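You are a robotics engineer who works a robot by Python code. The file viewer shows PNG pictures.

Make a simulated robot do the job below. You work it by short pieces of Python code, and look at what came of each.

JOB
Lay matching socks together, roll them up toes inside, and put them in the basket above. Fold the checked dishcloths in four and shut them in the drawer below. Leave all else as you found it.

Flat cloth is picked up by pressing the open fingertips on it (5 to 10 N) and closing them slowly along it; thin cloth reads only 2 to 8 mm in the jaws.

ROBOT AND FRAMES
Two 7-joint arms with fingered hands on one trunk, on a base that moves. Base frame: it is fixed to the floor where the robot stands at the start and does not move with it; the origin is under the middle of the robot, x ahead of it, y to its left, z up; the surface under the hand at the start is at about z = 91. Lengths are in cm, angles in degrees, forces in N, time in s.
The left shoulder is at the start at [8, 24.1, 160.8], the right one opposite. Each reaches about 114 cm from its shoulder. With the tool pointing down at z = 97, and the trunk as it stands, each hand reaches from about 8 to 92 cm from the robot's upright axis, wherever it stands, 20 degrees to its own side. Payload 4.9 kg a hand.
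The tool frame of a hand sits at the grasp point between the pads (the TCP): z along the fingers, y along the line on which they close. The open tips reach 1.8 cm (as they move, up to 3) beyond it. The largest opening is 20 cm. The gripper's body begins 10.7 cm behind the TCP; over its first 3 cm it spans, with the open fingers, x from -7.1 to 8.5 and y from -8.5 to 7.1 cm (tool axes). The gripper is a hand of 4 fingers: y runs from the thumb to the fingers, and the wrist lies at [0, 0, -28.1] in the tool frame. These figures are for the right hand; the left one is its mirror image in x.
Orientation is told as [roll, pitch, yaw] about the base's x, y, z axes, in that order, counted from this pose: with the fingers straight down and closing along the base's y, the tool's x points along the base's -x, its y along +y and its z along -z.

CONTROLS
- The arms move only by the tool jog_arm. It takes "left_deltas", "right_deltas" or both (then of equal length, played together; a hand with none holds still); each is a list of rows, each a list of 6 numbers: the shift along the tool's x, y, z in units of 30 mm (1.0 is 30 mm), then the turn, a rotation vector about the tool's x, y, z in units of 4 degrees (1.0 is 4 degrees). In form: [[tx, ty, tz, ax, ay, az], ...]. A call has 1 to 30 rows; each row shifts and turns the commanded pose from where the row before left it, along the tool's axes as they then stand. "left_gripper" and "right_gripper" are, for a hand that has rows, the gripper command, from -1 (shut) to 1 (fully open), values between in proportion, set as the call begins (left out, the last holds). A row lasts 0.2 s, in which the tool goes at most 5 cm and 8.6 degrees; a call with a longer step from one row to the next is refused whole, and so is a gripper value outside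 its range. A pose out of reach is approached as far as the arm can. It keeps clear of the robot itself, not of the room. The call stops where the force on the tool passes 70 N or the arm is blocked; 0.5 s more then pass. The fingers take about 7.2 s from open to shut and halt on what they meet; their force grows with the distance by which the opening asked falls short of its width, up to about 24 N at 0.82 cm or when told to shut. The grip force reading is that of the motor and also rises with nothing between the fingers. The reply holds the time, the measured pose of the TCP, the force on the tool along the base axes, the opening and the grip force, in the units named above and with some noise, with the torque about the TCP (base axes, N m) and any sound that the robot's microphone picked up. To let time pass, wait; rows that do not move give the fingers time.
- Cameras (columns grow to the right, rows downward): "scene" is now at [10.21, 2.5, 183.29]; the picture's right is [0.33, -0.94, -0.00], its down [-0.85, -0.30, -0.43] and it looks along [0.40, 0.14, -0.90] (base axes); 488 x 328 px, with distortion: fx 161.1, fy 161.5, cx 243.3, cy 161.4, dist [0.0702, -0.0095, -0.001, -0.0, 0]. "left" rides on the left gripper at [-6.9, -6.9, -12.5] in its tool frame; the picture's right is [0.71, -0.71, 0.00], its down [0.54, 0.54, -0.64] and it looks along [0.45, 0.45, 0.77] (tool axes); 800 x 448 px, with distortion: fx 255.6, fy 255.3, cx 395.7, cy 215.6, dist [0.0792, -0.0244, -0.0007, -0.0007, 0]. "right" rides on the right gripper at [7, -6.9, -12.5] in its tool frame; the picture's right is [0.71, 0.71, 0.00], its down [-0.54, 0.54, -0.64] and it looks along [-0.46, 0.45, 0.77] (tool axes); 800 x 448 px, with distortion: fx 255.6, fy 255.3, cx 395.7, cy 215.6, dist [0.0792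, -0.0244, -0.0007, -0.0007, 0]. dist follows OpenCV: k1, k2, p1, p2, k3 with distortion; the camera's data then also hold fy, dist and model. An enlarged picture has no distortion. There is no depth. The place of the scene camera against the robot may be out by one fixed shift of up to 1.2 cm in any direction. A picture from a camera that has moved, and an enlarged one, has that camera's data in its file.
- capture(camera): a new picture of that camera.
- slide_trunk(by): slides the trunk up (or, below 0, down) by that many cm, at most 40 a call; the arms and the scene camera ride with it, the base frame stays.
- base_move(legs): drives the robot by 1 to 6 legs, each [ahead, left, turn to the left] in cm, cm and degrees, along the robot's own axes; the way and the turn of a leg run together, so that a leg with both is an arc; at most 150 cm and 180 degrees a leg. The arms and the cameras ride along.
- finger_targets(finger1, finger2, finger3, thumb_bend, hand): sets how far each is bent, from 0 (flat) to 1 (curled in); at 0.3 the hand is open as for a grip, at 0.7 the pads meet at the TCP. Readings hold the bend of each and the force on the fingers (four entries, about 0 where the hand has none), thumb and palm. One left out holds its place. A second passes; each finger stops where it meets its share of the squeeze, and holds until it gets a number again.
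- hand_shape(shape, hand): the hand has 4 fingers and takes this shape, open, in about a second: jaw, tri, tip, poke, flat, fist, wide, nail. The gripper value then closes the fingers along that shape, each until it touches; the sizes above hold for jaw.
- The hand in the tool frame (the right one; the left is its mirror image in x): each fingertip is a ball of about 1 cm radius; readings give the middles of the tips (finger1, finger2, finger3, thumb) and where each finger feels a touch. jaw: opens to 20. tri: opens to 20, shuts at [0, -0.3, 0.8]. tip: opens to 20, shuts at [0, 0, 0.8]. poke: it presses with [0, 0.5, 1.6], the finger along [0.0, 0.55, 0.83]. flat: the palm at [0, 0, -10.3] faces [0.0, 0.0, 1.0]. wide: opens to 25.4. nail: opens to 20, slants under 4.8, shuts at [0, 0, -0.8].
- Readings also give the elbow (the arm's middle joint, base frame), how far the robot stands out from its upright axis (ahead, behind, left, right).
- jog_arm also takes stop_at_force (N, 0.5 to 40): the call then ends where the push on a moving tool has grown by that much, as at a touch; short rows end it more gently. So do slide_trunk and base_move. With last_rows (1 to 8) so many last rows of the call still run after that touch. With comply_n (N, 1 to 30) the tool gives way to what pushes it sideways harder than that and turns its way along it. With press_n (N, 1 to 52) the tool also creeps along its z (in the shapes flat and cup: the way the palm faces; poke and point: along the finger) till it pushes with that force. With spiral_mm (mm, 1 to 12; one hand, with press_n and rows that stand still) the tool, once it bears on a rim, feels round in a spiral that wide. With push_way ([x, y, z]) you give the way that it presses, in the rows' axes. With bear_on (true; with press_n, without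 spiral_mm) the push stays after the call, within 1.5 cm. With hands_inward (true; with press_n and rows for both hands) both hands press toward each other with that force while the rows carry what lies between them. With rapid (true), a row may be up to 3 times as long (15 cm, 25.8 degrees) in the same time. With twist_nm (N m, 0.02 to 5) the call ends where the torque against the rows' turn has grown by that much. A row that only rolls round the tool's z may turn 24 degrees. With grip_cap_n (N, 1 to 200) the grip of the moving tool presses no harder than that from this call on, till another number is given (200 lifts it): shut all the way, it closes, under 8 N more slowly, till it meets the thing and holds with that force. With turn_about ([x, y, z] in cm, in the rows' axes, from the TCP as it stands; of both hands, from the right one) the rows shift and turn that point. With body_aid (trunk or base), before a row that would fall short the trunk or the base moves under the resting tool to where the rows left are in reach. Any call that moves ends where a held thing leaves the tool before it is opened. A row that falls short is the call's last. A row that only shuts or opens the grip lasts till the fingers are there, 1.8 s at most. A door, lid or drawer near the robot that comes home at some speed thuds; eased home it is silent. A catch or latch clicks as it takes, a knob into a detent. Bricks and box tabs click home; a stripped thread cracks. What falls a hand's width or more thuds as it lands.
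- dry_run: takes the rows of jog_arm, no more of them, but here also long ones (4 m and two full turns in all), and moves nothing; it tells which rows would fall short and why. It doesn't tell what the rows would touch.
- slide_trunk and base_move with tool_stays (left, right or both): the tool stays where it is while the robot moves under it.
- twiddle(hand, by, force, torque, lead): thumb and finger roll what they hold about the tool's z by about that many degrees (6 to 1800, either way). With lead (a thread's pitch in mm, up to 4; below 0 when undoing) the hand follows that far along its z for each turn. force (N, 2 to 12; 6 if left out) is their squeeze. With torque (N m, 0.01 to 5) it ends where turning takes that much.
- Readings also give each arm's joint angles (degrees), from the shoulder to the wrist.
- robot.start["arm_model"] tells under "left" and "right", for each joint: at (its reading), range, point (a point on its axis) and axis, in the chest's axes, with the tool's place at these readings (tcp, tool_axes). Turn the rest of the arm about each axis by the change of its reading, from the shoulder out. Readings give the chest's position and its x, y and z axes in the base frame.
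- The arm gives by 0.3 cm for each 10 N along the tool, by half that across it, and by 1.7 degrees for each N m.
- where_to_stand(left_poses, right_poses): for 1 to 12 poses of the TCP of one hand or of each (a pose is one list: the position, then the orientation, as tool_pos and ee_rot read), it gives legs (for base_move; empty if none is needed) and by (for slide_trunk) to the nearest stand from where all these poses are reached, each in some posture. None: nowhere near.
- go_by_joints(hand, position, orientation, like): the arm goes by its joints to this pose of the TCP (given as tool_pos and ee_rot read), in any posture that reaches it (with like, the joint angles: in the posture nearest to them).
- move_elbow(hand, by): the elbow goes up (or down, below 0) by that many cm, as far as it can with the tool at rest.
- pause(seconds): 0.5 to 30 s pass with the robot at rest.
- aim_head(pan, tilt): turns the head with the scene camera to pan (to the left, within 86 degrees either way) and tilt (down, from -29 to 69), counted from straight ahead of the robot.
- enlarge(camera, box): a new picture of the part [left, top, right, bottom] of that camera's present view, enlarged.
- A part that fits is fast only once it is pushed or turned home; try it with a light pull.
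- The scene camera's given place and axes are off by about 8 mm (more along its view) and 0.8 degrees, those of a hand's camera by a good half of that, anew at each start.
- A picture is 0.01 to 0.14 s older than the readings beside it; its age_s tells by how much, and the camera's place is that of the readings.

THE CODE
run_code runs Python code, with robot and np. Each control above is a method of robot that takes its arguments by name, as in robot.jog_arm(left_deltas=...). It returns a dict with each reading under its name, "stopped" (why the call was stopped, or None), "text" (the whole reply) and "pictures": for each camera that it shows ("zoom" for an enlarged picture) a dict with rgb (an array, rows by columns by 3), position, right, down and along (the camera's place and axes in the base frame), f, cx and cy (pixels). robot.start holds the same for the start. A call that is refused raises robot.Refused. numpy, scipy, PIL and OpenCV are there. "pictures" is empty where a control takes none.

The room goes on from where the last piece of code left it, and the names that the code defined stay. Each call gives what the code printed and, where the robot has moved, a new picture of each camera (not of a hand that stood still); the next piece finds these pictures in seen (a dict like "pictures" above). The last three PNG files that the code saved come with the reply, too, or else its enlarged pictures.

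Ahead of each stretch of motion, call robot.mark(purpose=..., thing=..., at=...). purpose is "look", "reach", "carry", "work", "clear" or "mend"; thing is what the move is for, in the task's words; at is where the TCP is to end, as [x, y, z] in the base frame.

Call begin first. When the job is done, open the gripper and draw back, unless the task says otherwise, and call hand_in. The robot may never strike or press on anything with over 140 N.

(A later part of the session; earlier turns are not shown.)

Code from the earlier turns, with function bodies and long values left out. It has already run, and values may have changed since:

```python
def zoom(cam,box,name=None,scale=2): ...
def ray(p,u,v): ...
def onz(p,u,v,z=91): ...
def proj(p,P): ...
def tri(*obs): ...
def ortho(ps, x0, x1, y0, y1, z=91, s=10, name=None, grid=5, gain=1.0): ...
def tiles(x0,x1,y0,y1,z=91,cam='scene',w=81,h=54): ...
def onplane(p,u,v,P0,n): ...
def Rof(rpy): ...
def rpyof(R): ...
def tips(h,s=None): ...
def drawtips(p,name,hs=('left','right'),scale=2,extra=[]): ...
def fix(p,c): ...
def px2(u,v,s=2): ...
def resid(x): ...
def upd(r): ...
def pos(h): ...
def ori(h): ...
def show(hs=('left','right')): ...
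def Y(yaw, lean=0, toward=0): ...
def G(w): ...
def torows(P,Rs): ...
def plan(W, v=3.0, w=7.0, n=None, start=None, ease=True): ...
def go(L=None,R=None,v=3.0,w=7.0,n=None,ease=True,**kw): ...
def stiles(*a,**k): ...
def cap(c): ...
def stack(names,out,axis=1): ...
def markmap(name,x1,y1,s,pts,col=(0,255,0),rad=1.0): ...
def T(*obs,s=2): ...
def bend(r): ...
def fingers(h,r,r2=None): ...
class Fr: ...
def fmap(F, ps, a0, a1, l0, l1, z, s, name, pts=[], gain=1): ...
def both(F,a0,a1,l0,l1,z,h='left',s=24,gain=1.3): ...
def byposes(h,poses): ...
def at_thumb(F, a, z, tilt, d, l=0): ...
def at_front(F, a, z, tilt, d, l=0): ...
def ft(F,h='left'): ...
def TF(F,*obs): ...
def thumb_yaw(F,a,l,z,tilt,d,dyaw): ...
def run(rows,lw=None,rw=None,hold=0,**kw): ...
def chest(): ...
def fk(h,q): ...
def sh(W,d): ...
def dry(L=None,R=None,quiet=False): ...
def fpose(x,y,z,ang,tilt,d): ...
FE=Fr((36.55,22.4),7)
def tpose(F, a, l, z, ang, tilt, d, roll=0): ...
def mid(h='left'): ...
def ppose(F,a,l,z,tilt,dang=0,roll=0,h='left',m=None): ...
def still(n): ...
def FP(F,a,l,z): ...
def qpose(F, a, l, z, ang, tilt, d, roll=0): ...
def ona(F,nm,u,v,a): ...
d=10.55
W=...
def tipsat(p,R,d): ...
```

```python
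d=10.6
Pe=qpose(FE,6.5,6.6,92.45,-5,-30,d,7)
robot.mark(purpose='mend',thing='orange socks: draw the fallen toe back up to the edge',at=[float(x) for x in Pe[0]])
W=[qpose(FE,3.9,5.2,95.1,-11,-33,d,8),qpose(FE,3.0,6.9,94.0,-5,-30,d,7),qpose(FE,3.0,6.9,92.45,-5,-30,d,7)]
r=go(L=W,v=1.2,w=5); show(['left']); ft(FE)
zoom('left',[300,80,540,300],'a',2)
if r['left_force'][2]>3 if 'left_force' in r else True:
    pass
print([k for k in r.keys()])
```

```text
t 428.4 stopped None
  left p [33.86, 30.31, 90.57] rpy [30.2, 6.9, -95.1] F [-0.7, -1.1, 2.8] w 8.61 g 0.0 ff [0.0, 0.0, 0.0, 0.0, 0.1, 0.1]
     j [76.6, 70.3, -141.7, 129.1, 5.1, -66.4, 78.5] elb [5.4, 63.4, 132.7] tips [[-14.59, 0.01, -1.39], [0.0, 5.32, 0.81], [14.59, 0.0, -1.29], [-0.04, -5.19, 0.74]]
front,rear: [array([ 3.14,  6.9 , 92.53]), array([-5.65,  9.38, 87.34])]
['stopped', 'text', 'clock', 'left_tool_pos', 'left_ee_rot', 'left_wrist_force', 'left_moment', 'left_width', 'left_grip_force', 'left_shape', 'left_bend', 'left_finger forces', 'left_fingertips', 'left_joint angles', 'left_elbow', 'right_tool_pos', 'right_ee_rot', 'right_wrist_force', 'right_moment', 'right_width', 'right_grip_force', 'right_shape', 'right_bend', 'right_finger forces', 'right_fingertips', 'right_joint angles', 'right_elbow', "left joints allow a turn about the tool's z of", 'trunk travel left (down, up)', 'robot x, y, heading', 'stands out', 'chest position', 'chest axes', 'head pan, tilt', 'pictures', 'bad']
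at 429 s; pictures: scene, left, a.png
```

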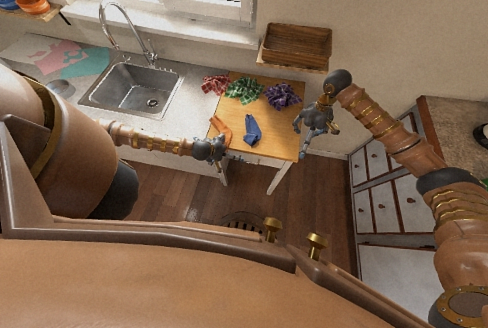

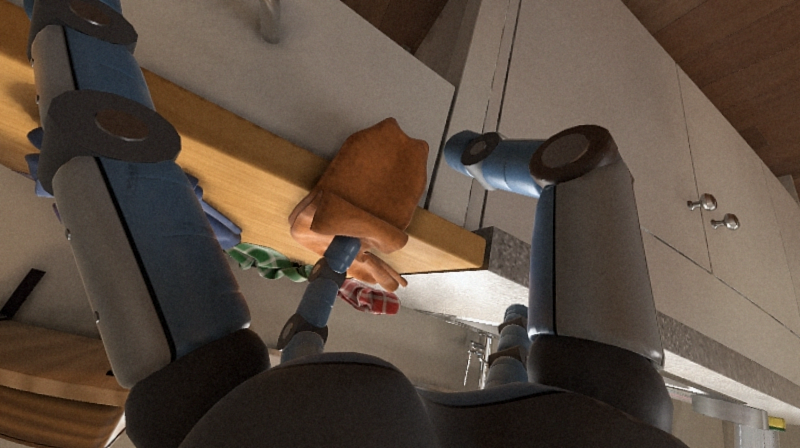

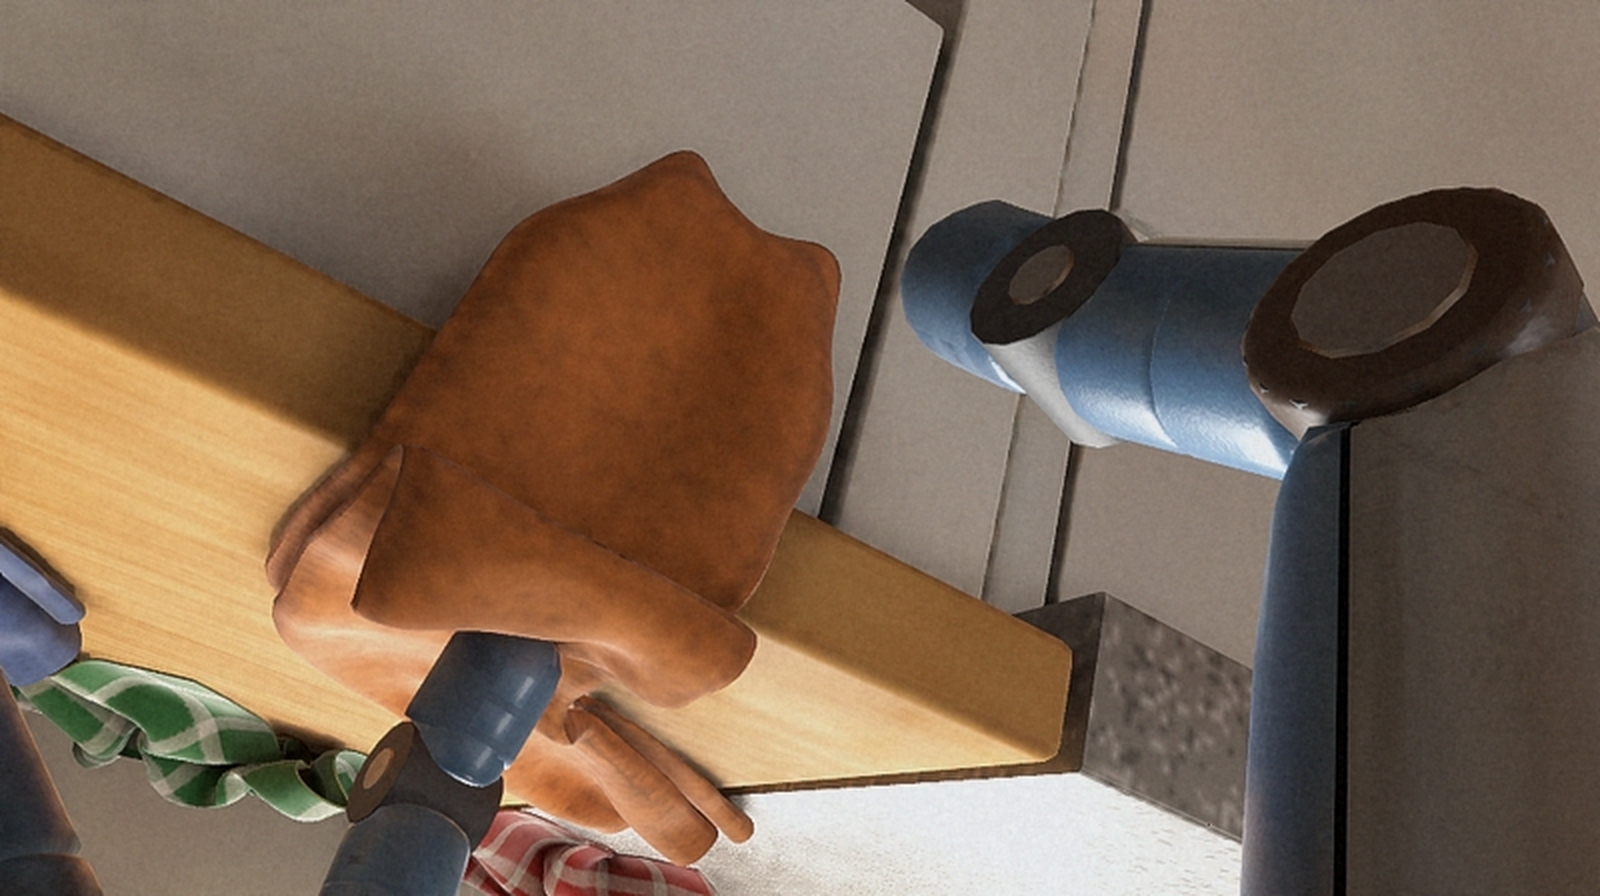

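```python
W=[qpose(FE,3.3,6.9,92.36,-5,-30,d,7),qpose(FE,6.6,6.7,92.36,-5,-30,d,7)]
r=go(L=W,v=0.7); show(['left']); ft(FE)
zoom('left',[300,80,540,300],'b',2)
zoom('scene',[195,114,240,152],'a',2)
```

```text
t 430.3 stopped None
  left p [37.2, 30.48, 90.5] rpy [30.5, 6.9, -95.1] F [-2.1, -1.1, 4.8] w 8.49 g 0.0 ff [0.1, 0.1, 0.0, 0.0, 0.0, 0.0]
     j [74.4, 70.1, -138.2, 125.9, 8.3, -64.7, 77.0] elb [7.0, 62.8, 132.7] tips [[-14.59, 0.01, -1.39], [0.0, 5.2, 0.75], [14.59, 0.0, -1.29], [-0.04, -5.19, 0.74]]
front,rear: [array([ 6.33,  6.69, 92.48]), array([-2.3 ,  9.14, 87.25])]
at 430 s; pictures: scene, left, b.png, a.png
```

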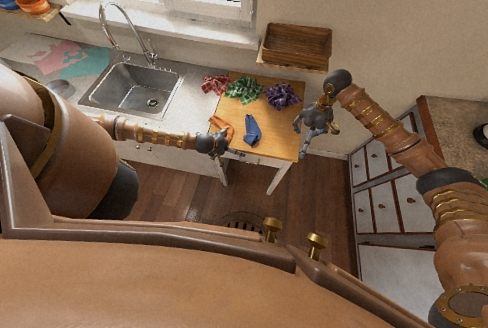

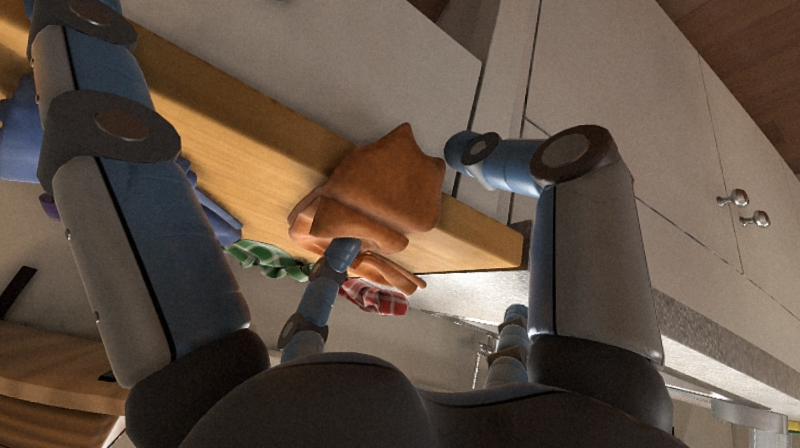

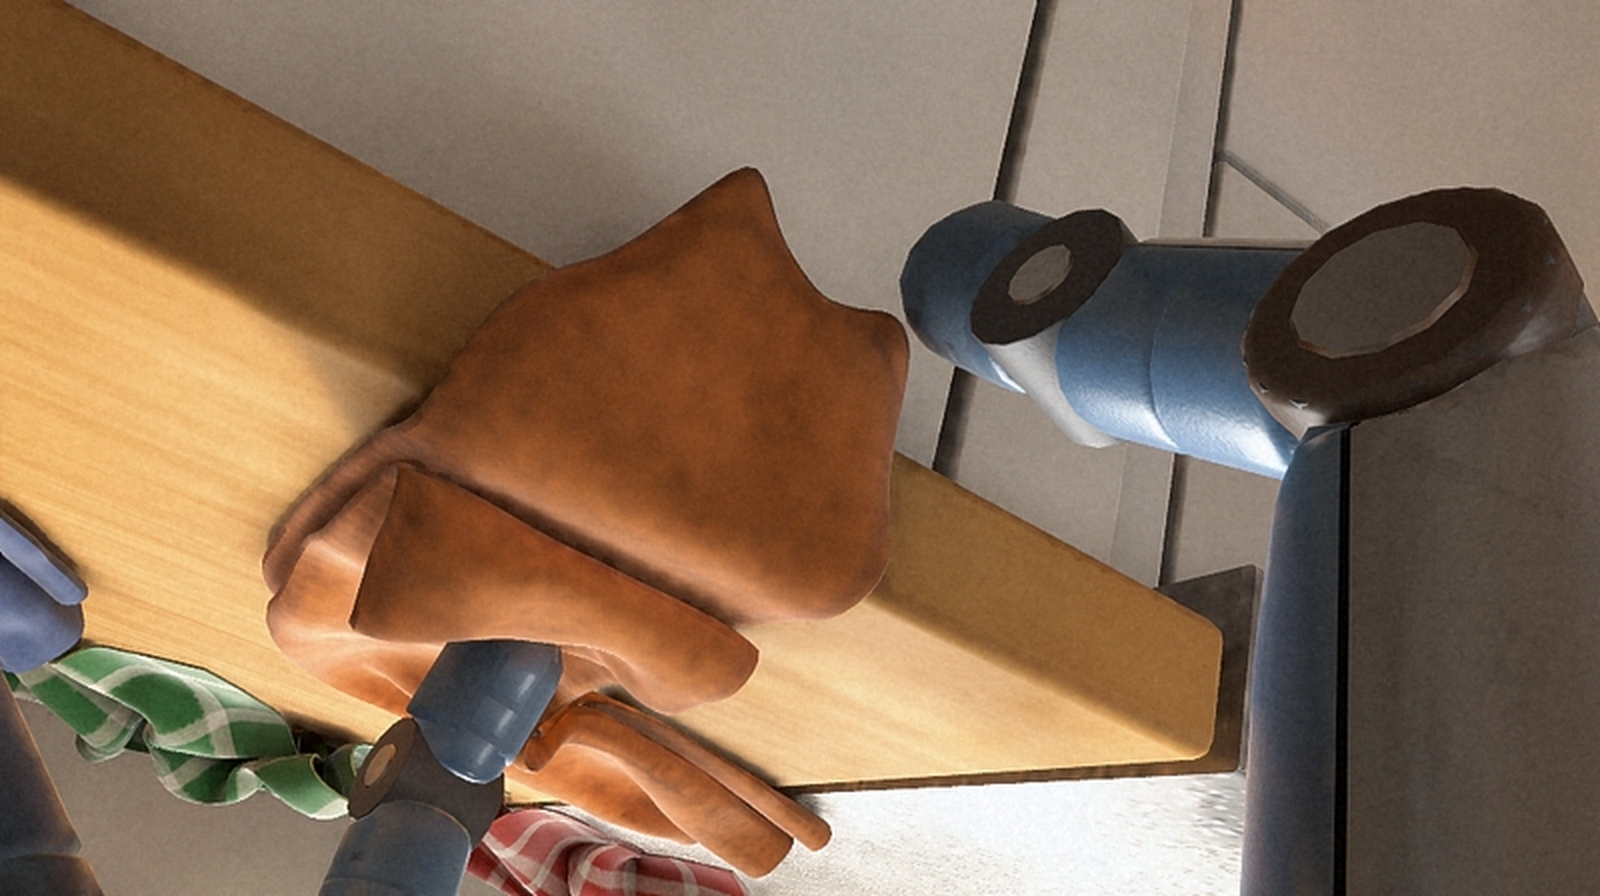

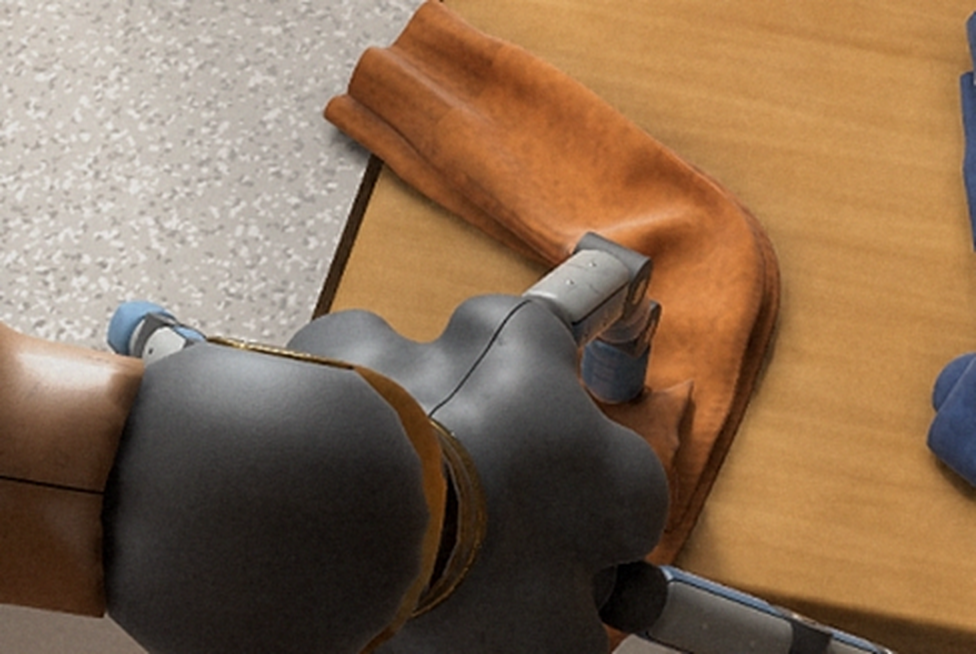

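```python
for u,v in [(750,168),(900,320),(830,300),(560,272)]: print('L',[ona(FE,'b',u,v,a).tolist() for a in (-0.5,-1,-1.5,-2)])
for u,v in [(400,465),(580,550),(750,640)]: print('U',[ona(FE,'b',u,v,a).tolist() for a in (1.5,2.2,3)])
```

```text
L [[-0.5000000000000006, 6.338709895990784, 86.1697133532478], [-1.000000000000001, 6.194050984445892, 86.62799649765978], [-1.500000000000002, 6.049392072900998, 87.08627964207176], [-2.0000000000000027, 5.904733161356106, 87.54456278648375]]
L [[-0.4999999999999964, 9.27905996080002, 87.14318586717874], [-1.0000000000000004, 9.007280630885532, 87.55938278698665], [-1.4999999999999973, 8.735501300971043, 87.97557970679455], [-1.9999999999999944, 8.463721971056556, 88.39177662660245]]
L [[-0.49999999999999817, 8.099418356039692, 87.47448327003532], [-0.9999999999999986, 7.8786385775453, 87.8763571794779], [-1.4999999999999993, 7.6578587990509055, 88.2782310889205], [-1.9999999999999996, 7.437079020556511, 88.6801049983631]]
L [[-0.5000000000000031, 4.420618711603084, 89.2231395814642], [-0.9999999999999972, 4.358884808460621, 89.54941367558075], [-1.4999999999999978, 4.297150905318161, 89.87568776969732], [-1.999999999999999, 4.235417002175698, 90.20196186381388]]
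U [[1.4999999999999996, 3.693570674421973, 91.72346615009009], [2.200000000000003, 3.729738078078608, 91.46305202722263], [2.9999999999999996, 3.771072253686187, 91.16543588680268]]
U [[1.499999999999997, 6.35981415345349, 91.78418103672126], [2.200000000000001, 6.533566576371505, 91.52689995812088], [2.9999999999999982, 6.73214077399209, 91.23286443972044]]
U [[1.4999999999999973, 9.239457631826925, 91.98825308618433], [2.200000000000001, 9.5618070626903, 91.74150265006911], [2.9999999999999987, 9.930206412248454, 91.45950215165172]]
at 430 s; pictures: none, as the robot has not moved
```

```python
W=[qpose(FE,6.45,6.7,92.38,-3,-35,d,7),qpose(FE,7.0,6.7,92.38,1,-37,d,7)]
for P in W: print(tipsat(*P,d).tolist())
W2=[tpose(FE,-0.65,7.4,86.3,1,-40,d,7),tpose(FE,-0.7,7.2,87.3,0,-39,d,7),tpose(FE,-1.15,7.0,88.3,-1,-37,d,7),tpose(FE,-1.2,6.8,90.6,-3,-32,d,6)]
for P in W2: print(tipsat(*P,d).tolist())
dry(L=W+W2)
```

```text
[[-1.6, -6.4, 89.4], [6.4, 6.7, 92.4], [3.5, 22.1, 92.8], [-2.0, 8.9, 86.3]]
[[-0.0, -6.9, 89.2], [7.0, 6.7, 92.4], [3.1, 21.9, 92.6], [-1.3, 8.4, 86.0]]
[[0.4, -7.9, 89.6], [7.3, 5.7, 93.1], [3.5, 20.9, 93.0], [-0.6, 7.4, 86.3]]
[[0.2, -8.1, 90.5], [7.4, 5.4, 93.9], [3.8, 20.6, 94.0], [-0.7, 7.2, 87.3]]
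[[-0.4, -8.3, 91.4], [7.1, 5.1, 94.6], [3.7, 20.3, 94.9], [-1.2, 7.0, 88.3]]
[[-0.5, -8.5, 93.7], [7.6, 4.7, 96.2], [4.6, 20.0, 96.7], [-1.2, 6.8, 90.6]]
every row is in reach
at 430 s; pictures: scene
```

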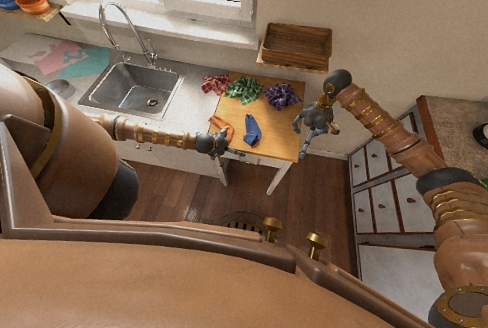

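```python
W=[qpose(FE,6.9,6.7,92.38,-9,-35,d,9)]
W2=[tpose(FE,-1.3,9.2,86.3,-11,-41,d,9),tpose(FE,-1.0,7.5,86.3,-12,-42,d,9),tpose(FE,-0.65,7.2,86.7,-12,-41,d,9),tpose(FE,-0.75,7.2,87.4,-12,-40,d,9),tpose(FE,-1.15,7.0,88.3,-12,-38,d,9),tpose(FE,-1.2,6.8,90.6,-12,-32,d,7)]
for P in W+W2: print(tipsat(*P,d).tolist())
dry(L=W+W2)
```

```text
[[-2.4, -5.4, 88.9], [6.9, 6.7, 92.4], [5.6, 22.3, 93.4], [-1.2, 10.0, 86.4]]
[[-3.6, -6.1, 89.1], [6.0, 5.7, 93.2], [5.4, 21.3, 93.6], [-1.3, 9.2, 86.3]]
[[-3.6, -7.7, 89.1], [6.1, 3.9, 93.3], [5.8, 19.5, 93.6], [-1.0, 7.5, 86.3]]
[[-3.2, -8.0, 89.5], [6.6, 3.6, 93.6], [6.3, 19.2, 94.0], [-0.7, 7.2, 86.7]]
[[-3.2, -8.0, 90.1], [6.6, 3.5, 94.1], [6.3, 19.2, 94.6], [-0.8, 7.2, 87.4]]
[[-3.4, -8.3, 90.9], [6.4, 3.3, 94.7], [6.0, 19.0, 95.4], [-1.2, 7.0, 88.3]]
[[-2.9, -8.5, 93.5], [7.1, 3.2, 96.2], [6.5, 18.9, 96.9], [-1.2, 6.8, 90.6]]
every row is in reach
at 430 s; pictures: scene
```

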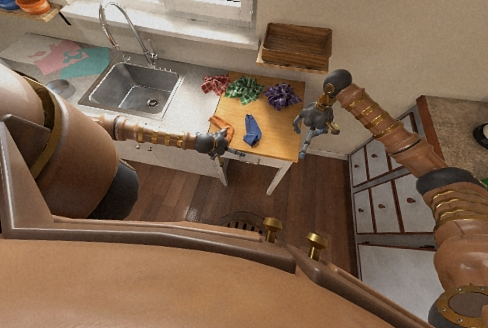

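```python
robot.mark(purpose='work',thing='orange socks: scoop the lower toe',at=[float(x) for x in tpose(FE,-1.2,6.8,90.6,-12,-32,11.8,7)[0]])
r=go(L=[qpose(FE,6.8,6.7,92.38,-8,-34,d,9)],n=2,ease=False)
d=11.8
W2=[tpose(FE,-1.5,9.4,86.3,-11,-39,d,9),tpose(FE,-1.1,7.5,86.2,-12,-41,d,9),tpose(FE,-0.65,7.2,86.6,-12,-40,d,9),tpose(FE,-0.75,7.2,87.4,-12,-39,d,9),tpose(FE,-1.15,7.0,88.3,-12,-38,d,9),tpose(FE,-1.2,6.8,90.8,-12,-32,d,7)]
r=go(L=W2,v=0.9,w=4,lw=d-1.9); show(['left']); ft(FE)
zoom('left',[300,80,540,300],'b',2)
zoom('scene',[195,114,240,152],'a',2)
```

```text
t 434.0 stopped None
  left p [39.05, 27.73, 94.38] rpy [31.3, 6.9, -101.9] F [0.1, -1.4, 0.5] w 9.99 g 0.0 ff [0.0, 0.0, 0.0, 0.0, 0.1, 0.1]
     j [70.6, 74.3, -135.0, 129.1, 12.0, -63.3, 74.0] elb [10.1, 63.0, 135.8] tips [[-14.59, 0.01, -1.39], [-0.01, 6.08, 0.74], [14.59, 0.0, -1.29], [0.02, -5.89, 0.84]]
front,rear: [array([ 8.31,  2.88, 96.89]), array([-1.06,  6.92, 90.63])]
at 434 s; pictures: scene, left, b.png, a.png
```

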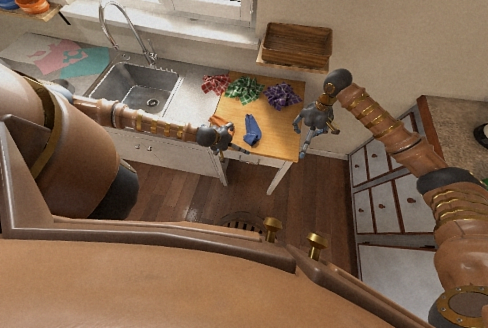

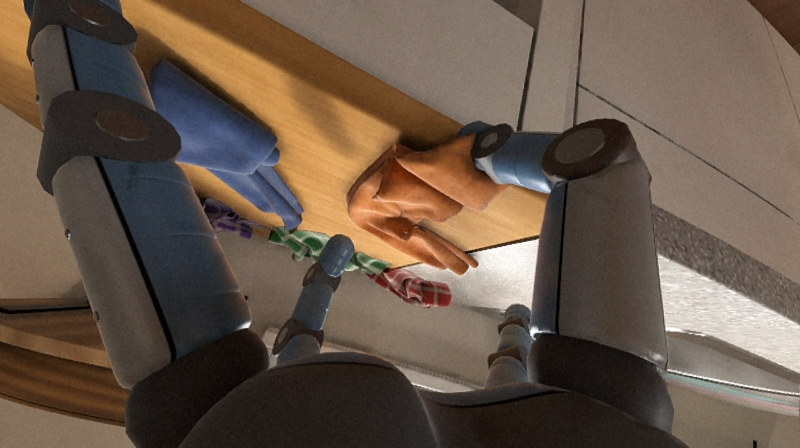

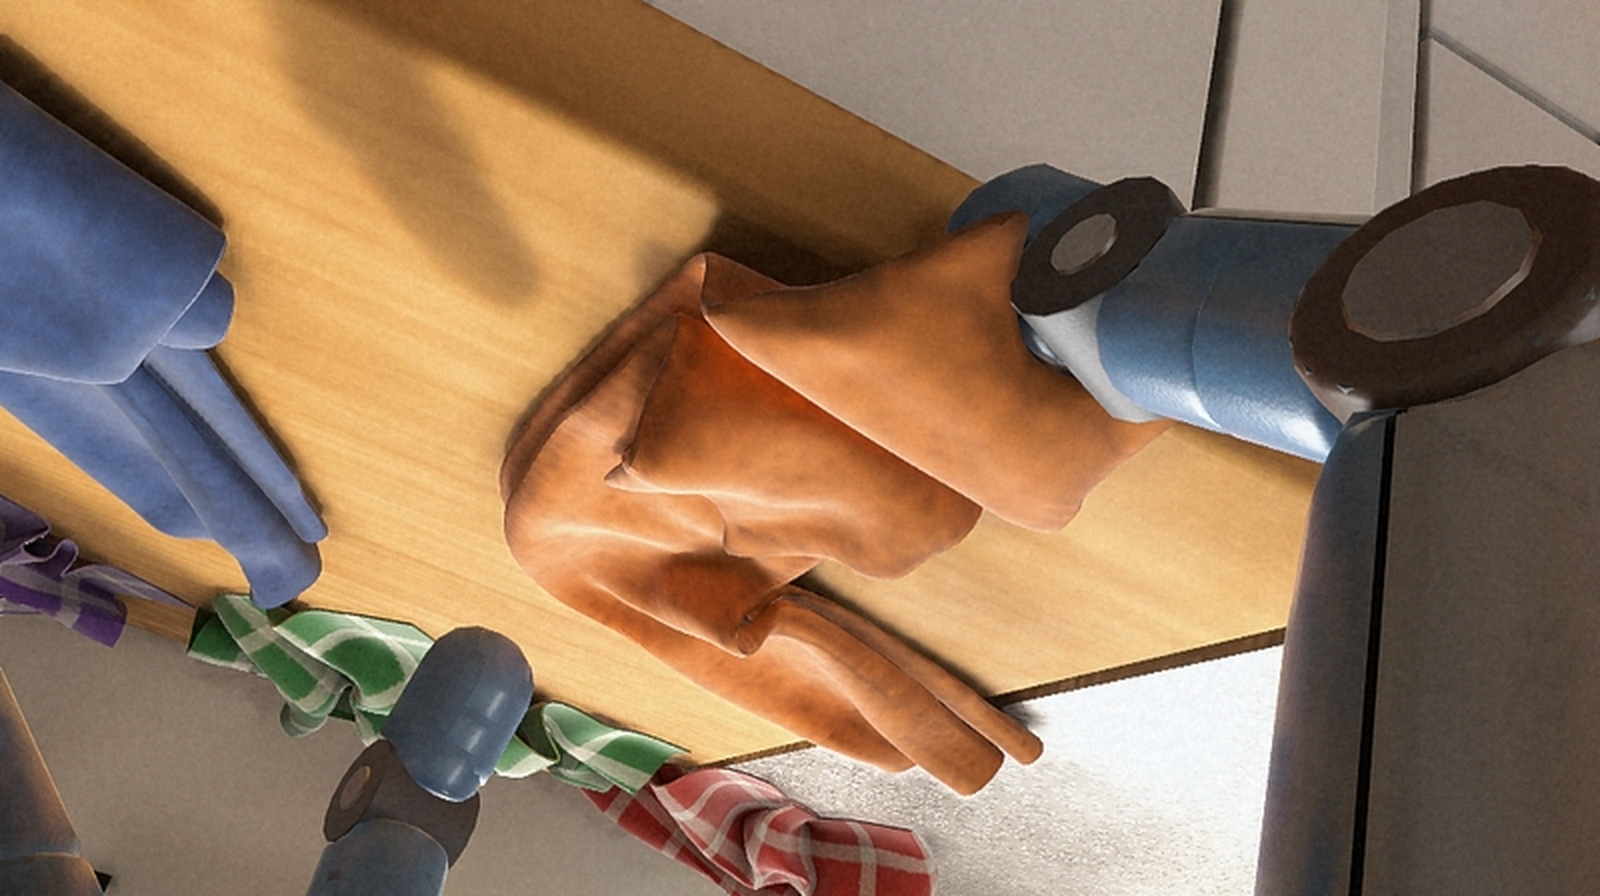

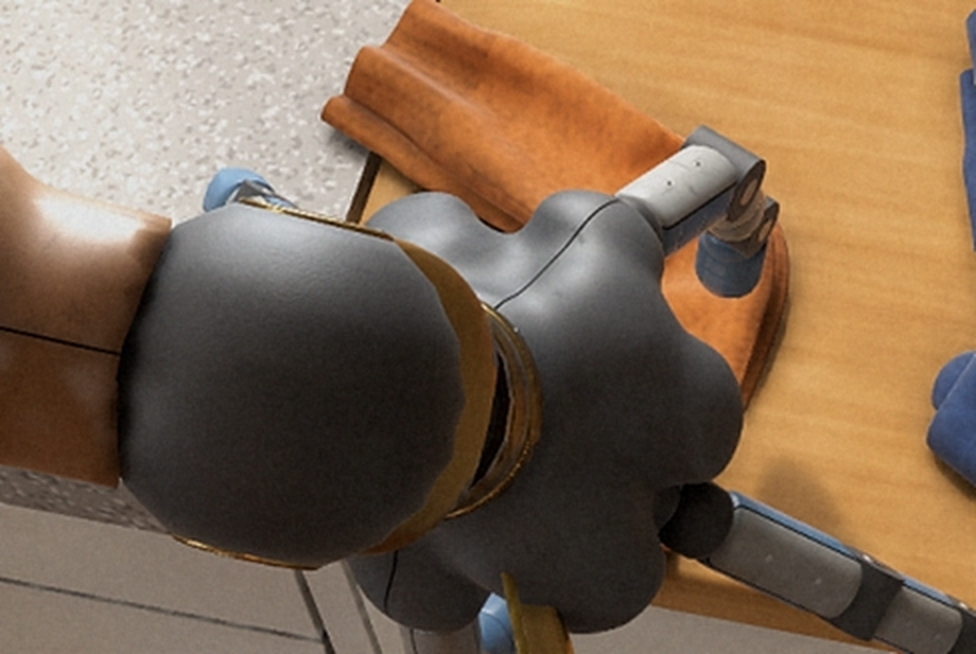

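```python
W=[tpose(FE,-1.45,6.8,92.5,-12,-29,d,6),tpose(FE,-0.7,6.8,94.5,-12,-24,d,5),tpose(FE,1.0,6.8,95.9,-11,-17,d,3),tpose(FE,3.1,6.8,96.2,-10,-10,d,2)]
robot.mark(purpose='work',thing='orange socks: turn the toe over',at=[float(x) for x in tpose(FE,4.9,6.8,92.8,-8,-14,d,1)[0]])
r=go(L=W,v=1.0,w=4); show(['left']); ft(FE)
zoom('left',[300,80,540,300],'b',2)
zoom('scene',[195,114,240,152],'a',2)
```

```text
t 436.6 stopped None
  left p [44.37, 28.37, 97.99] rpy [10.1, 2.1, -100.1] F [-0.6, -1.0, 0.0] w 9.99 g 0.0 ff [0.1, 0.0, 0.0, 0.0, 0.0, 0.0]
     j [57.5, 85.9, -122.2, 117.2, 58.8, -60.2, 60.6] elb [20.1, 59.7, 145.4] tips [[-14.59, 0.01, -1.39], [-0.01, 6.08, 0.74], [14.59, 0.0, -1.29], [0.02, -5.89, 0.84]]
front,rear: [array([14.33,  3.15, 98.33]), array([ 3.11,  6.72, 96.13])]
at 438 s; pictures: scene, left, b.png, a.png
```

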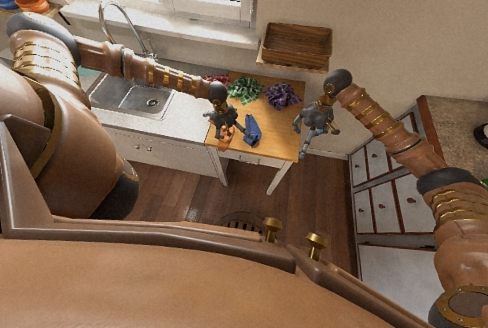

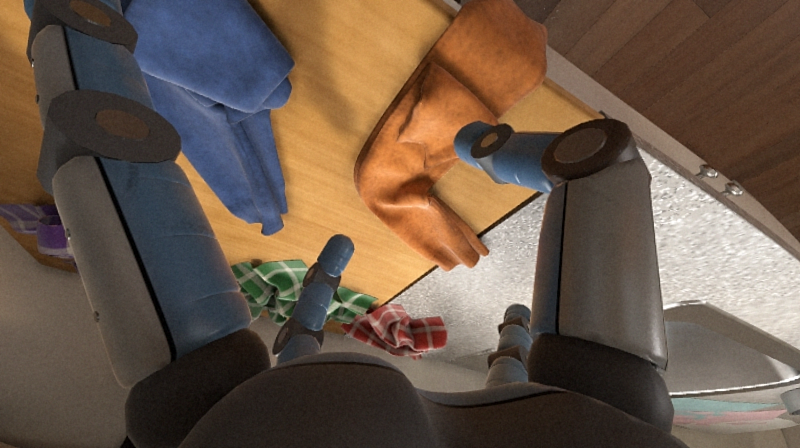

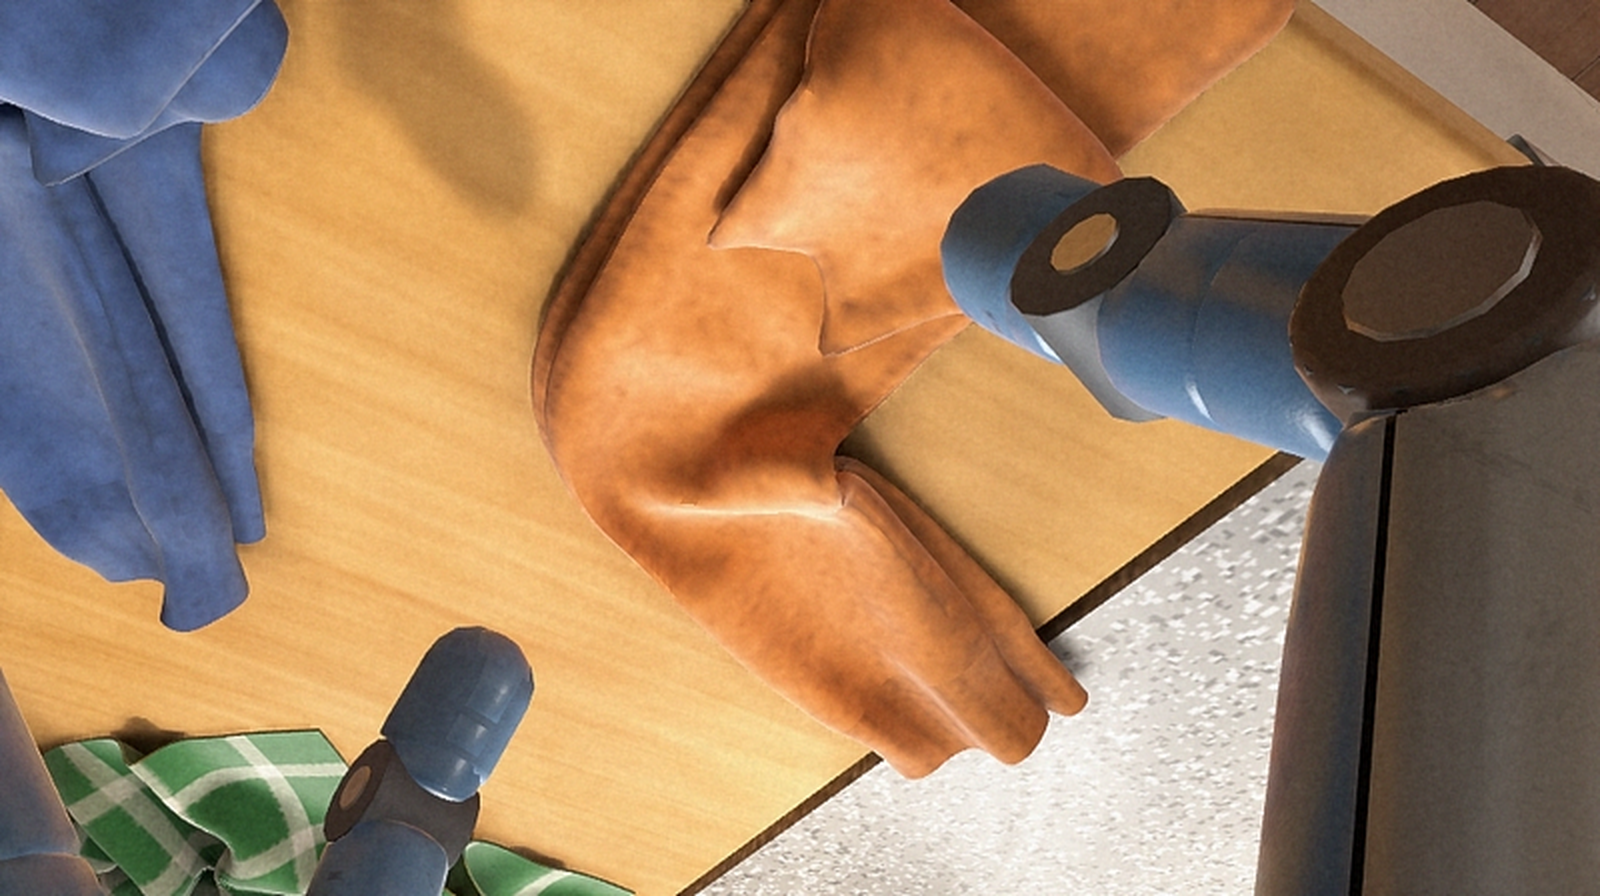

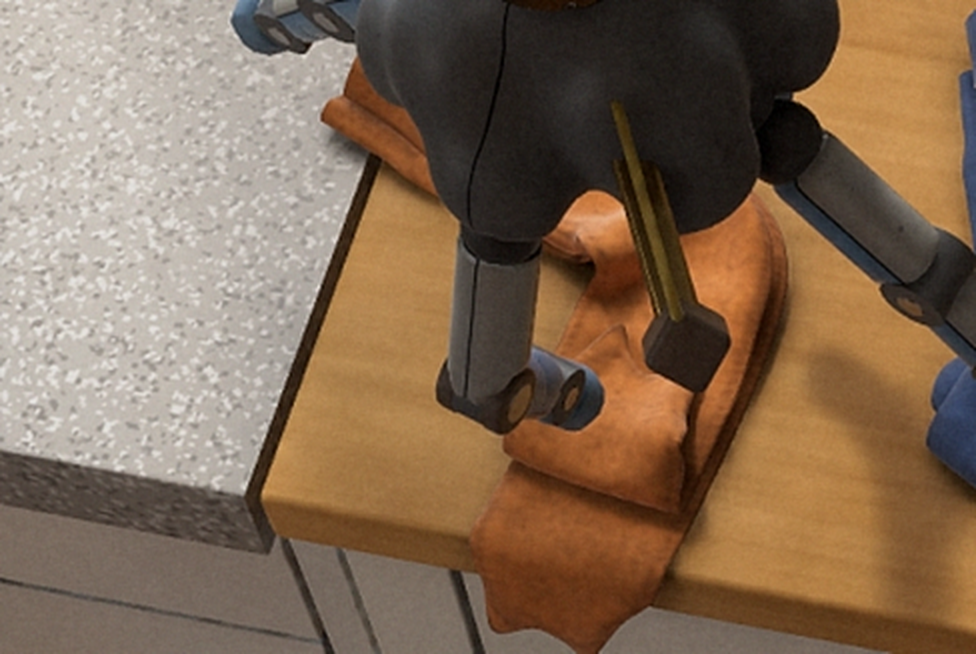

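```python
zoom('left',[340,0,580,180],'b',2)
both(FE,-6,22,-4,24,91.5,'left',30)
```

```text
at 438 s; pictures: b.png, o.png
```

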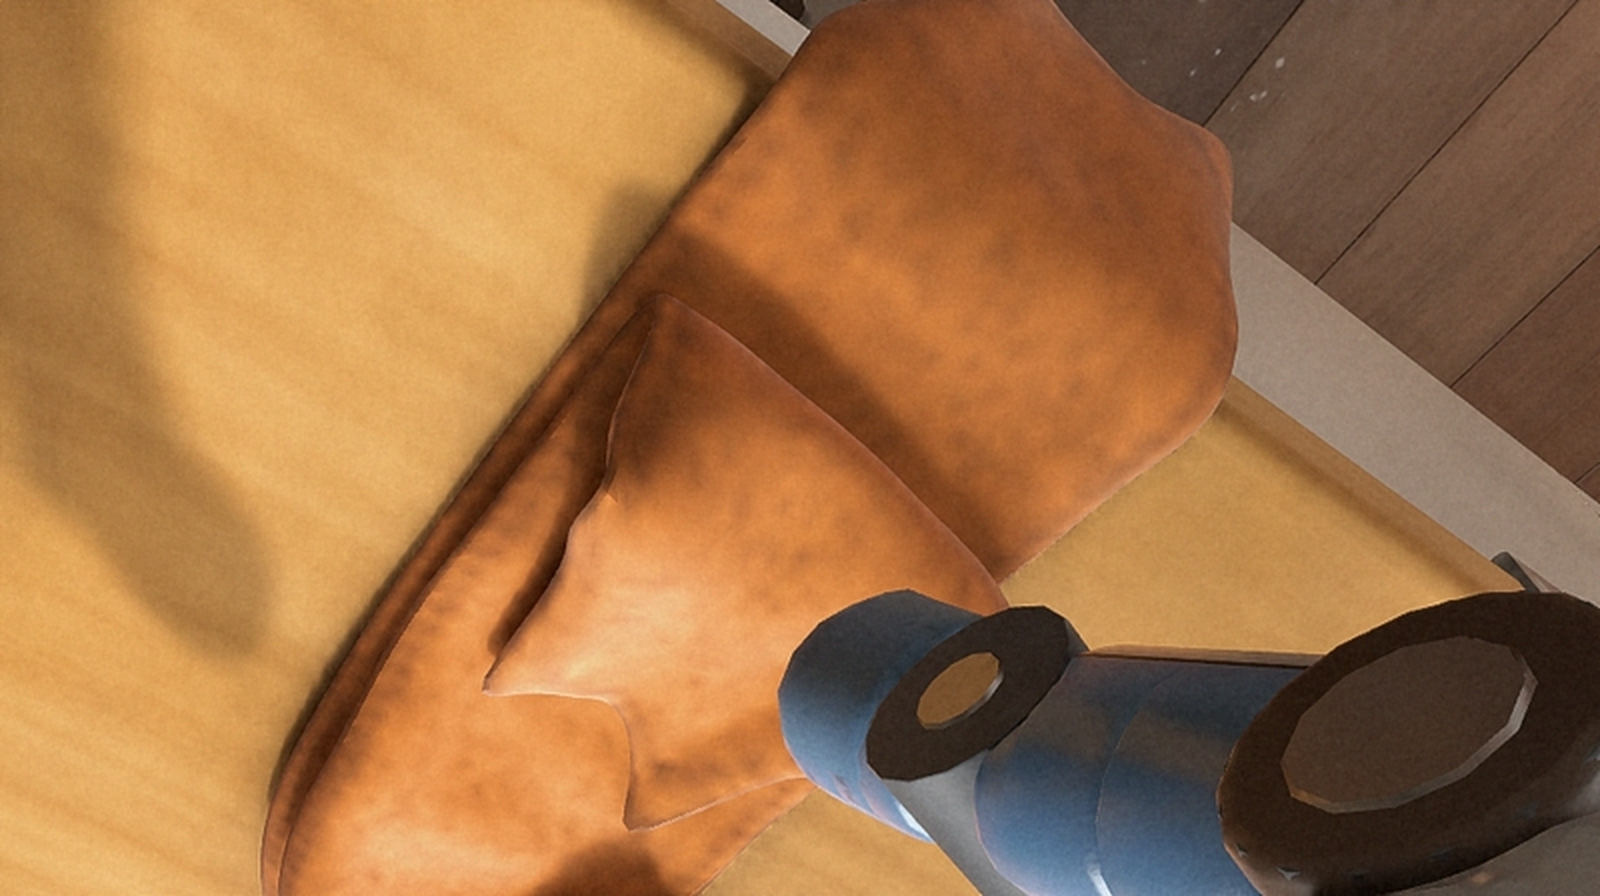

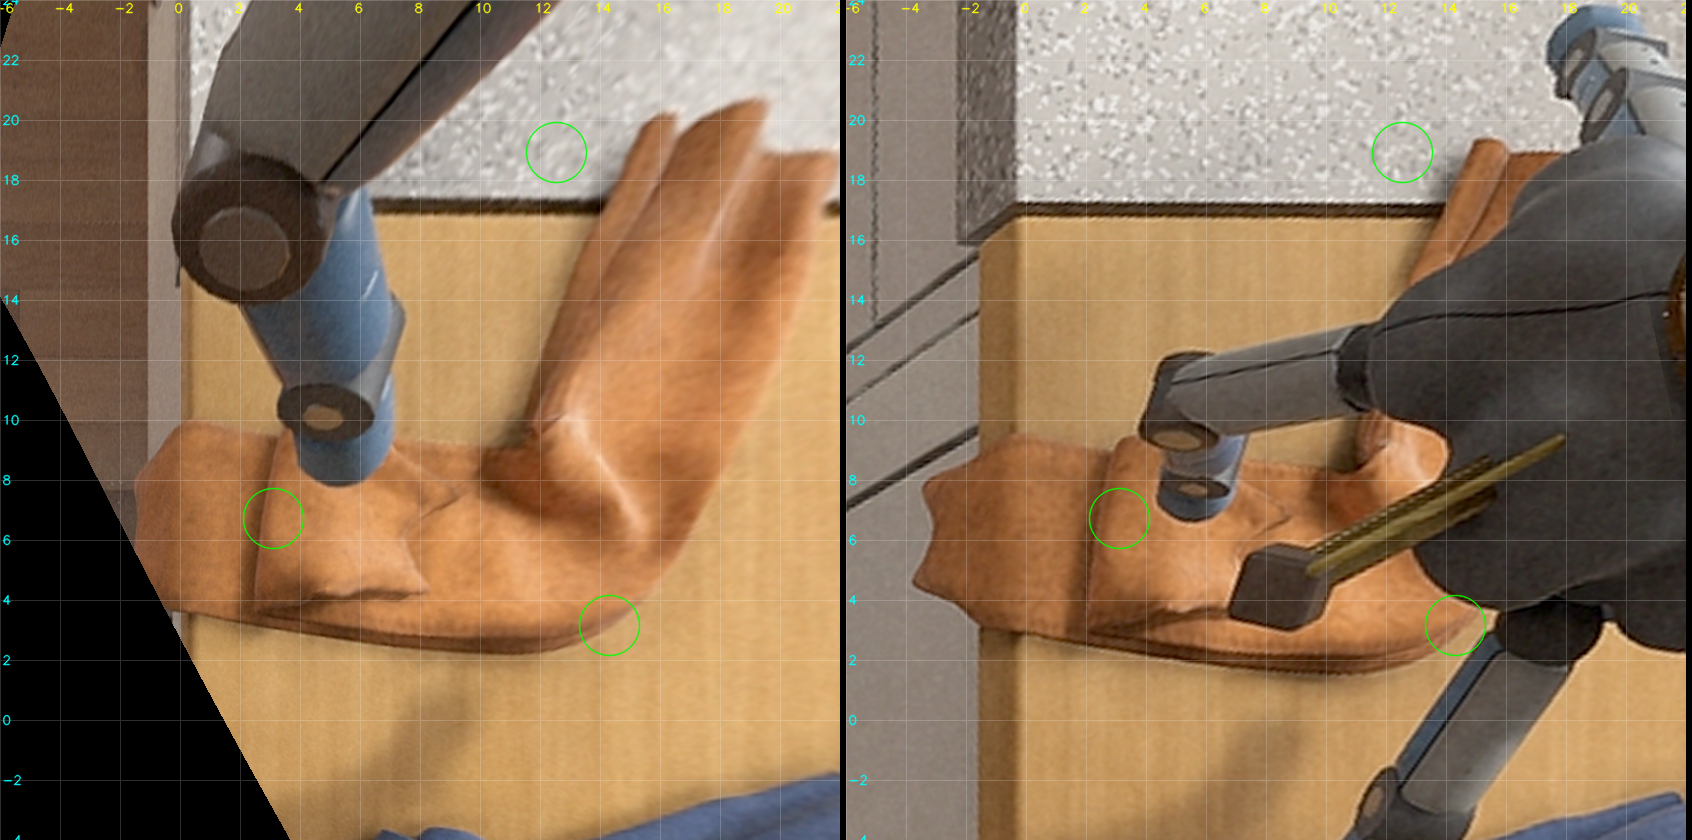

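```python
d=10.3
W=[tpose(FE,-2.4,6.5,94.6,-11,-22,d,5),tpose(FE,-4.7,6.5,91.0,-12,-33,d,8),tpose(FE,-4.0,6.5,87.4,-12,-41,d,9),tpose(FE,-1.15,6.5,87.2,-12,-41,d,9)]
for P in W: print(tipsat(*P,d).tolist())
robot.mark(purpose='mend',thing='orange socks: pinch the lower toe',at=[float(x) for x in tpose(FE,-0.8,6.5,93.0,-8,-25,2.4,3)[0]])
if dry(L=W):
    r=go(L=W,v=2.0,lw=d-1.9); show(['left']); ft(FE)
zoom('left',[300,80,540,300],'b',2)
```

```text
[[-3.2, -8.9, 97.3], [6.6, 3.2, 98.4], [5.8, 18.8, 99.7], [-2.4, 6.5, 94.6]]
[[-6.7, -8.8, 93.6], [3.2, 2.9, 96.6], [2.8, 18.5, 97.5], [-4.7, 6.5, 91.0]]
[[-6.6, -8.7, 90.1], [3.0, 3.0, 94.1], [2.8, 18.6, 94.6], [-4.0, 6.5, 87.4]]
[[-3.8, -8.7, 89.9], [5.9, 3.0, 93.9], [5.7, 18.6, 94.4], [-1.1, 6.5, 87.2]]
every row is in reach
t 440.8 stopped None
  left p [37.7, 27.49, 91.13] rpy [41.1, 8.8, -102.1] F [-0.4, -1.6, -0.2] w 8.63 g 0.0 ff [0.1, 0.0, 0.0, 0.0, 0.1, 0.1]
     j [74.7, 69.1, -144.2, 126.4, -10.1, -61.2, 80.5] elb [6.4, 62.6, 131.7] tips [[-14.59, 0.01, -1.39], [0.04, 5.19, 0.77], [14.59, 0.0, -1.29], [-0.05, -5.22, 0.84]]
front,rear: [array([ 5.81,  3.09, 93.93]), array([-1.25,  6.56, 87.11])]
at 441 s; pictures: scene, left, b.png
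```

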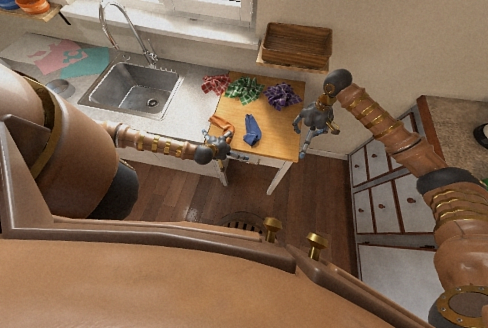

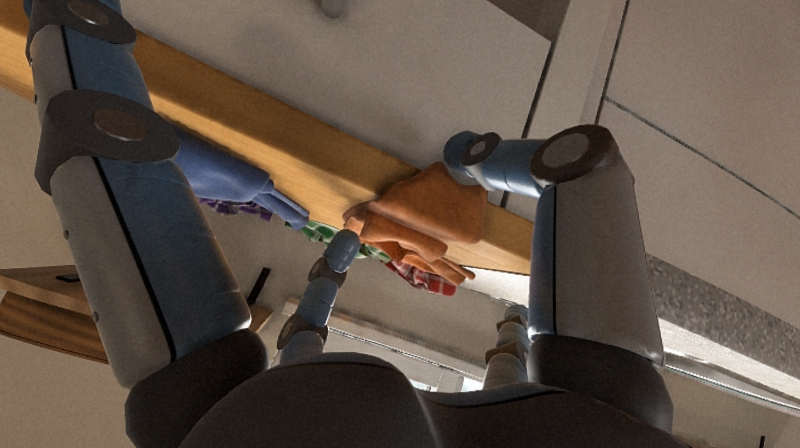

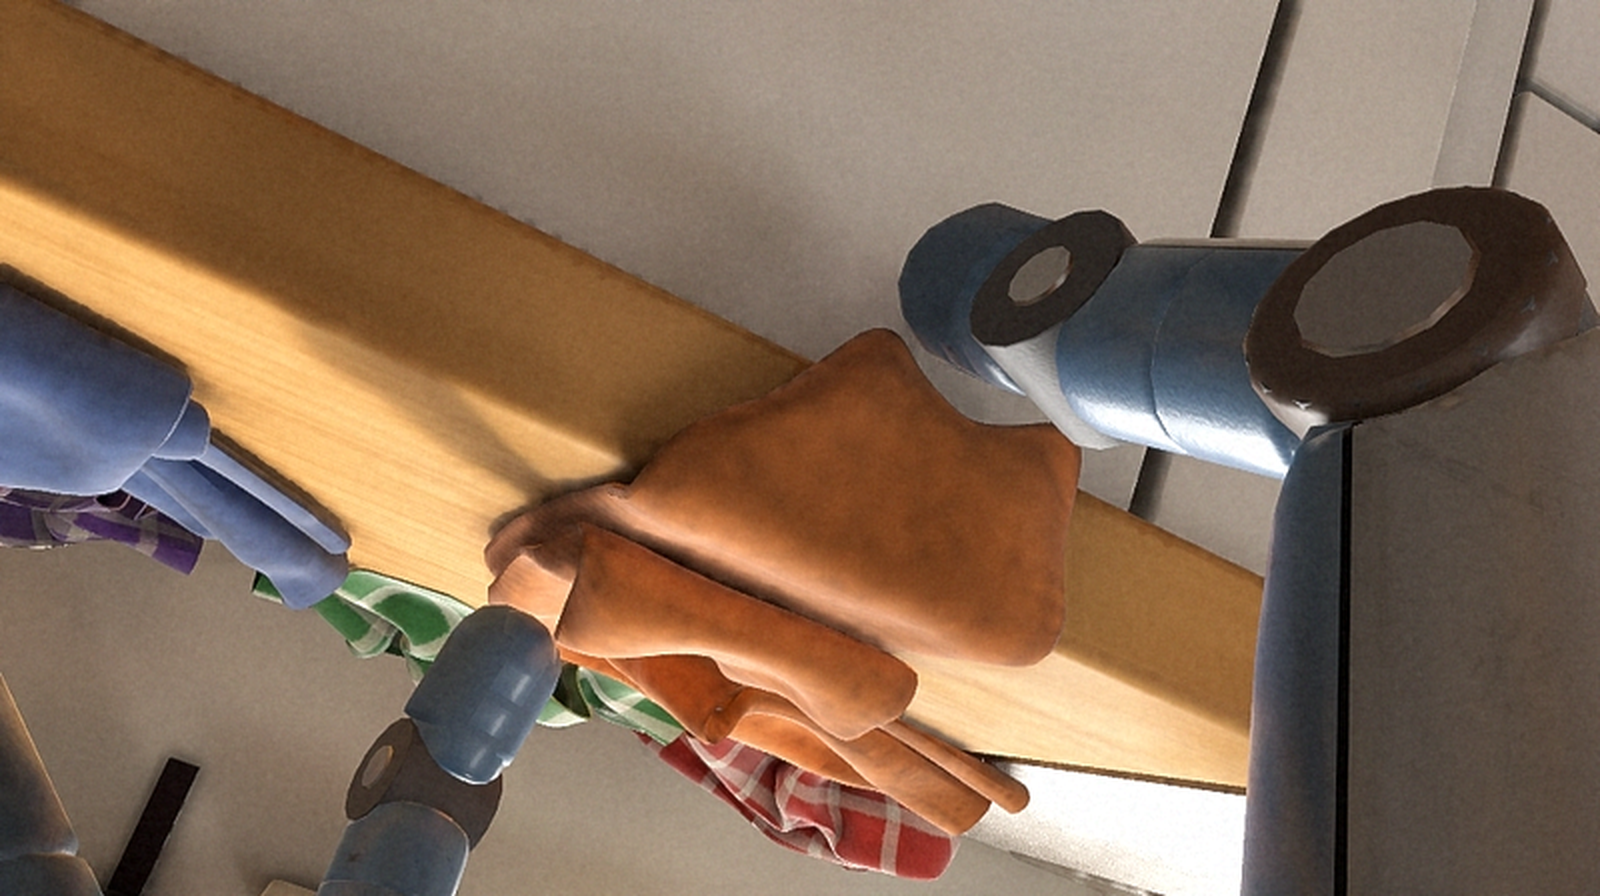

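```python
A=[(-0.7,87.35,-41),(-1.0,88.0,-41),(-1.12,88.8,-40),(-1.12,89.6,-38),(-1.12,90.3,-36),(-1.12,91.0,-34),(-1.12,91.6,-32),(-1.1,92.1,-30),(-1.0,92.5,-28),(-0.9,92.75,-27),(-0.8,92.9,-26),(-0.8,92.9,-25),(-0.8,92.9,-25),(-0.8,92.9,-25)]
Ps=[]
for k,(a,z,t) in enumerate(A):
    dk=max(3.0,10.4-0.55*(k+1)); f=min(1,k/10)
    Ps.append(tpose(FE,a,6.4,z,-12+6*f,t,dk,9-6*f))
print(tipsat(*Ps[-1],3).tolist())
r=run(byposes('left',Ps),lw=1.1); show(['left']); ft(FE)
zoom('left',[290,90,510,290],'b',2)
```

```text
[[-3.7, -8.0, 94.8], [1.8, 5.7, 94.2], [2.9, 20.4, 96.2], [-0.8, 6.4, 92.9]]
STOPPED: stopped in row 14 (left hand): the held thing left the tool; the commanded pose is now the measured one
t 444.0 stopped stopped in row 14 (left hand): the held thing left the tool; the commanded pose is now the measured one
  left p [36.01, 28.39, 94.29] rpy [24.8, 3.1, -96.1] F [0.4, -0.9, -0.1] w 1.03 g 0.0 ff [0.0, 0.0, 0.1, 0.0, 0.0, 0.0]
     j [70.5, 76.2, -134.4, 130.7, 20.9, -64.6, 78.2] elb [10.4, 63.4, 137.3] tips [[-14.49, -0.04, -1.34], [0.03, 1.47, 0.79], [14.52, 0.04, -1.34], [-0.03, -1.47, 0.79]]
front,rear: [array([ 1.82,  5.67, 94.19]), array([-0.77,  6.28, 92.96])]
at 444 s; pictures: scene, left, b.png
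```

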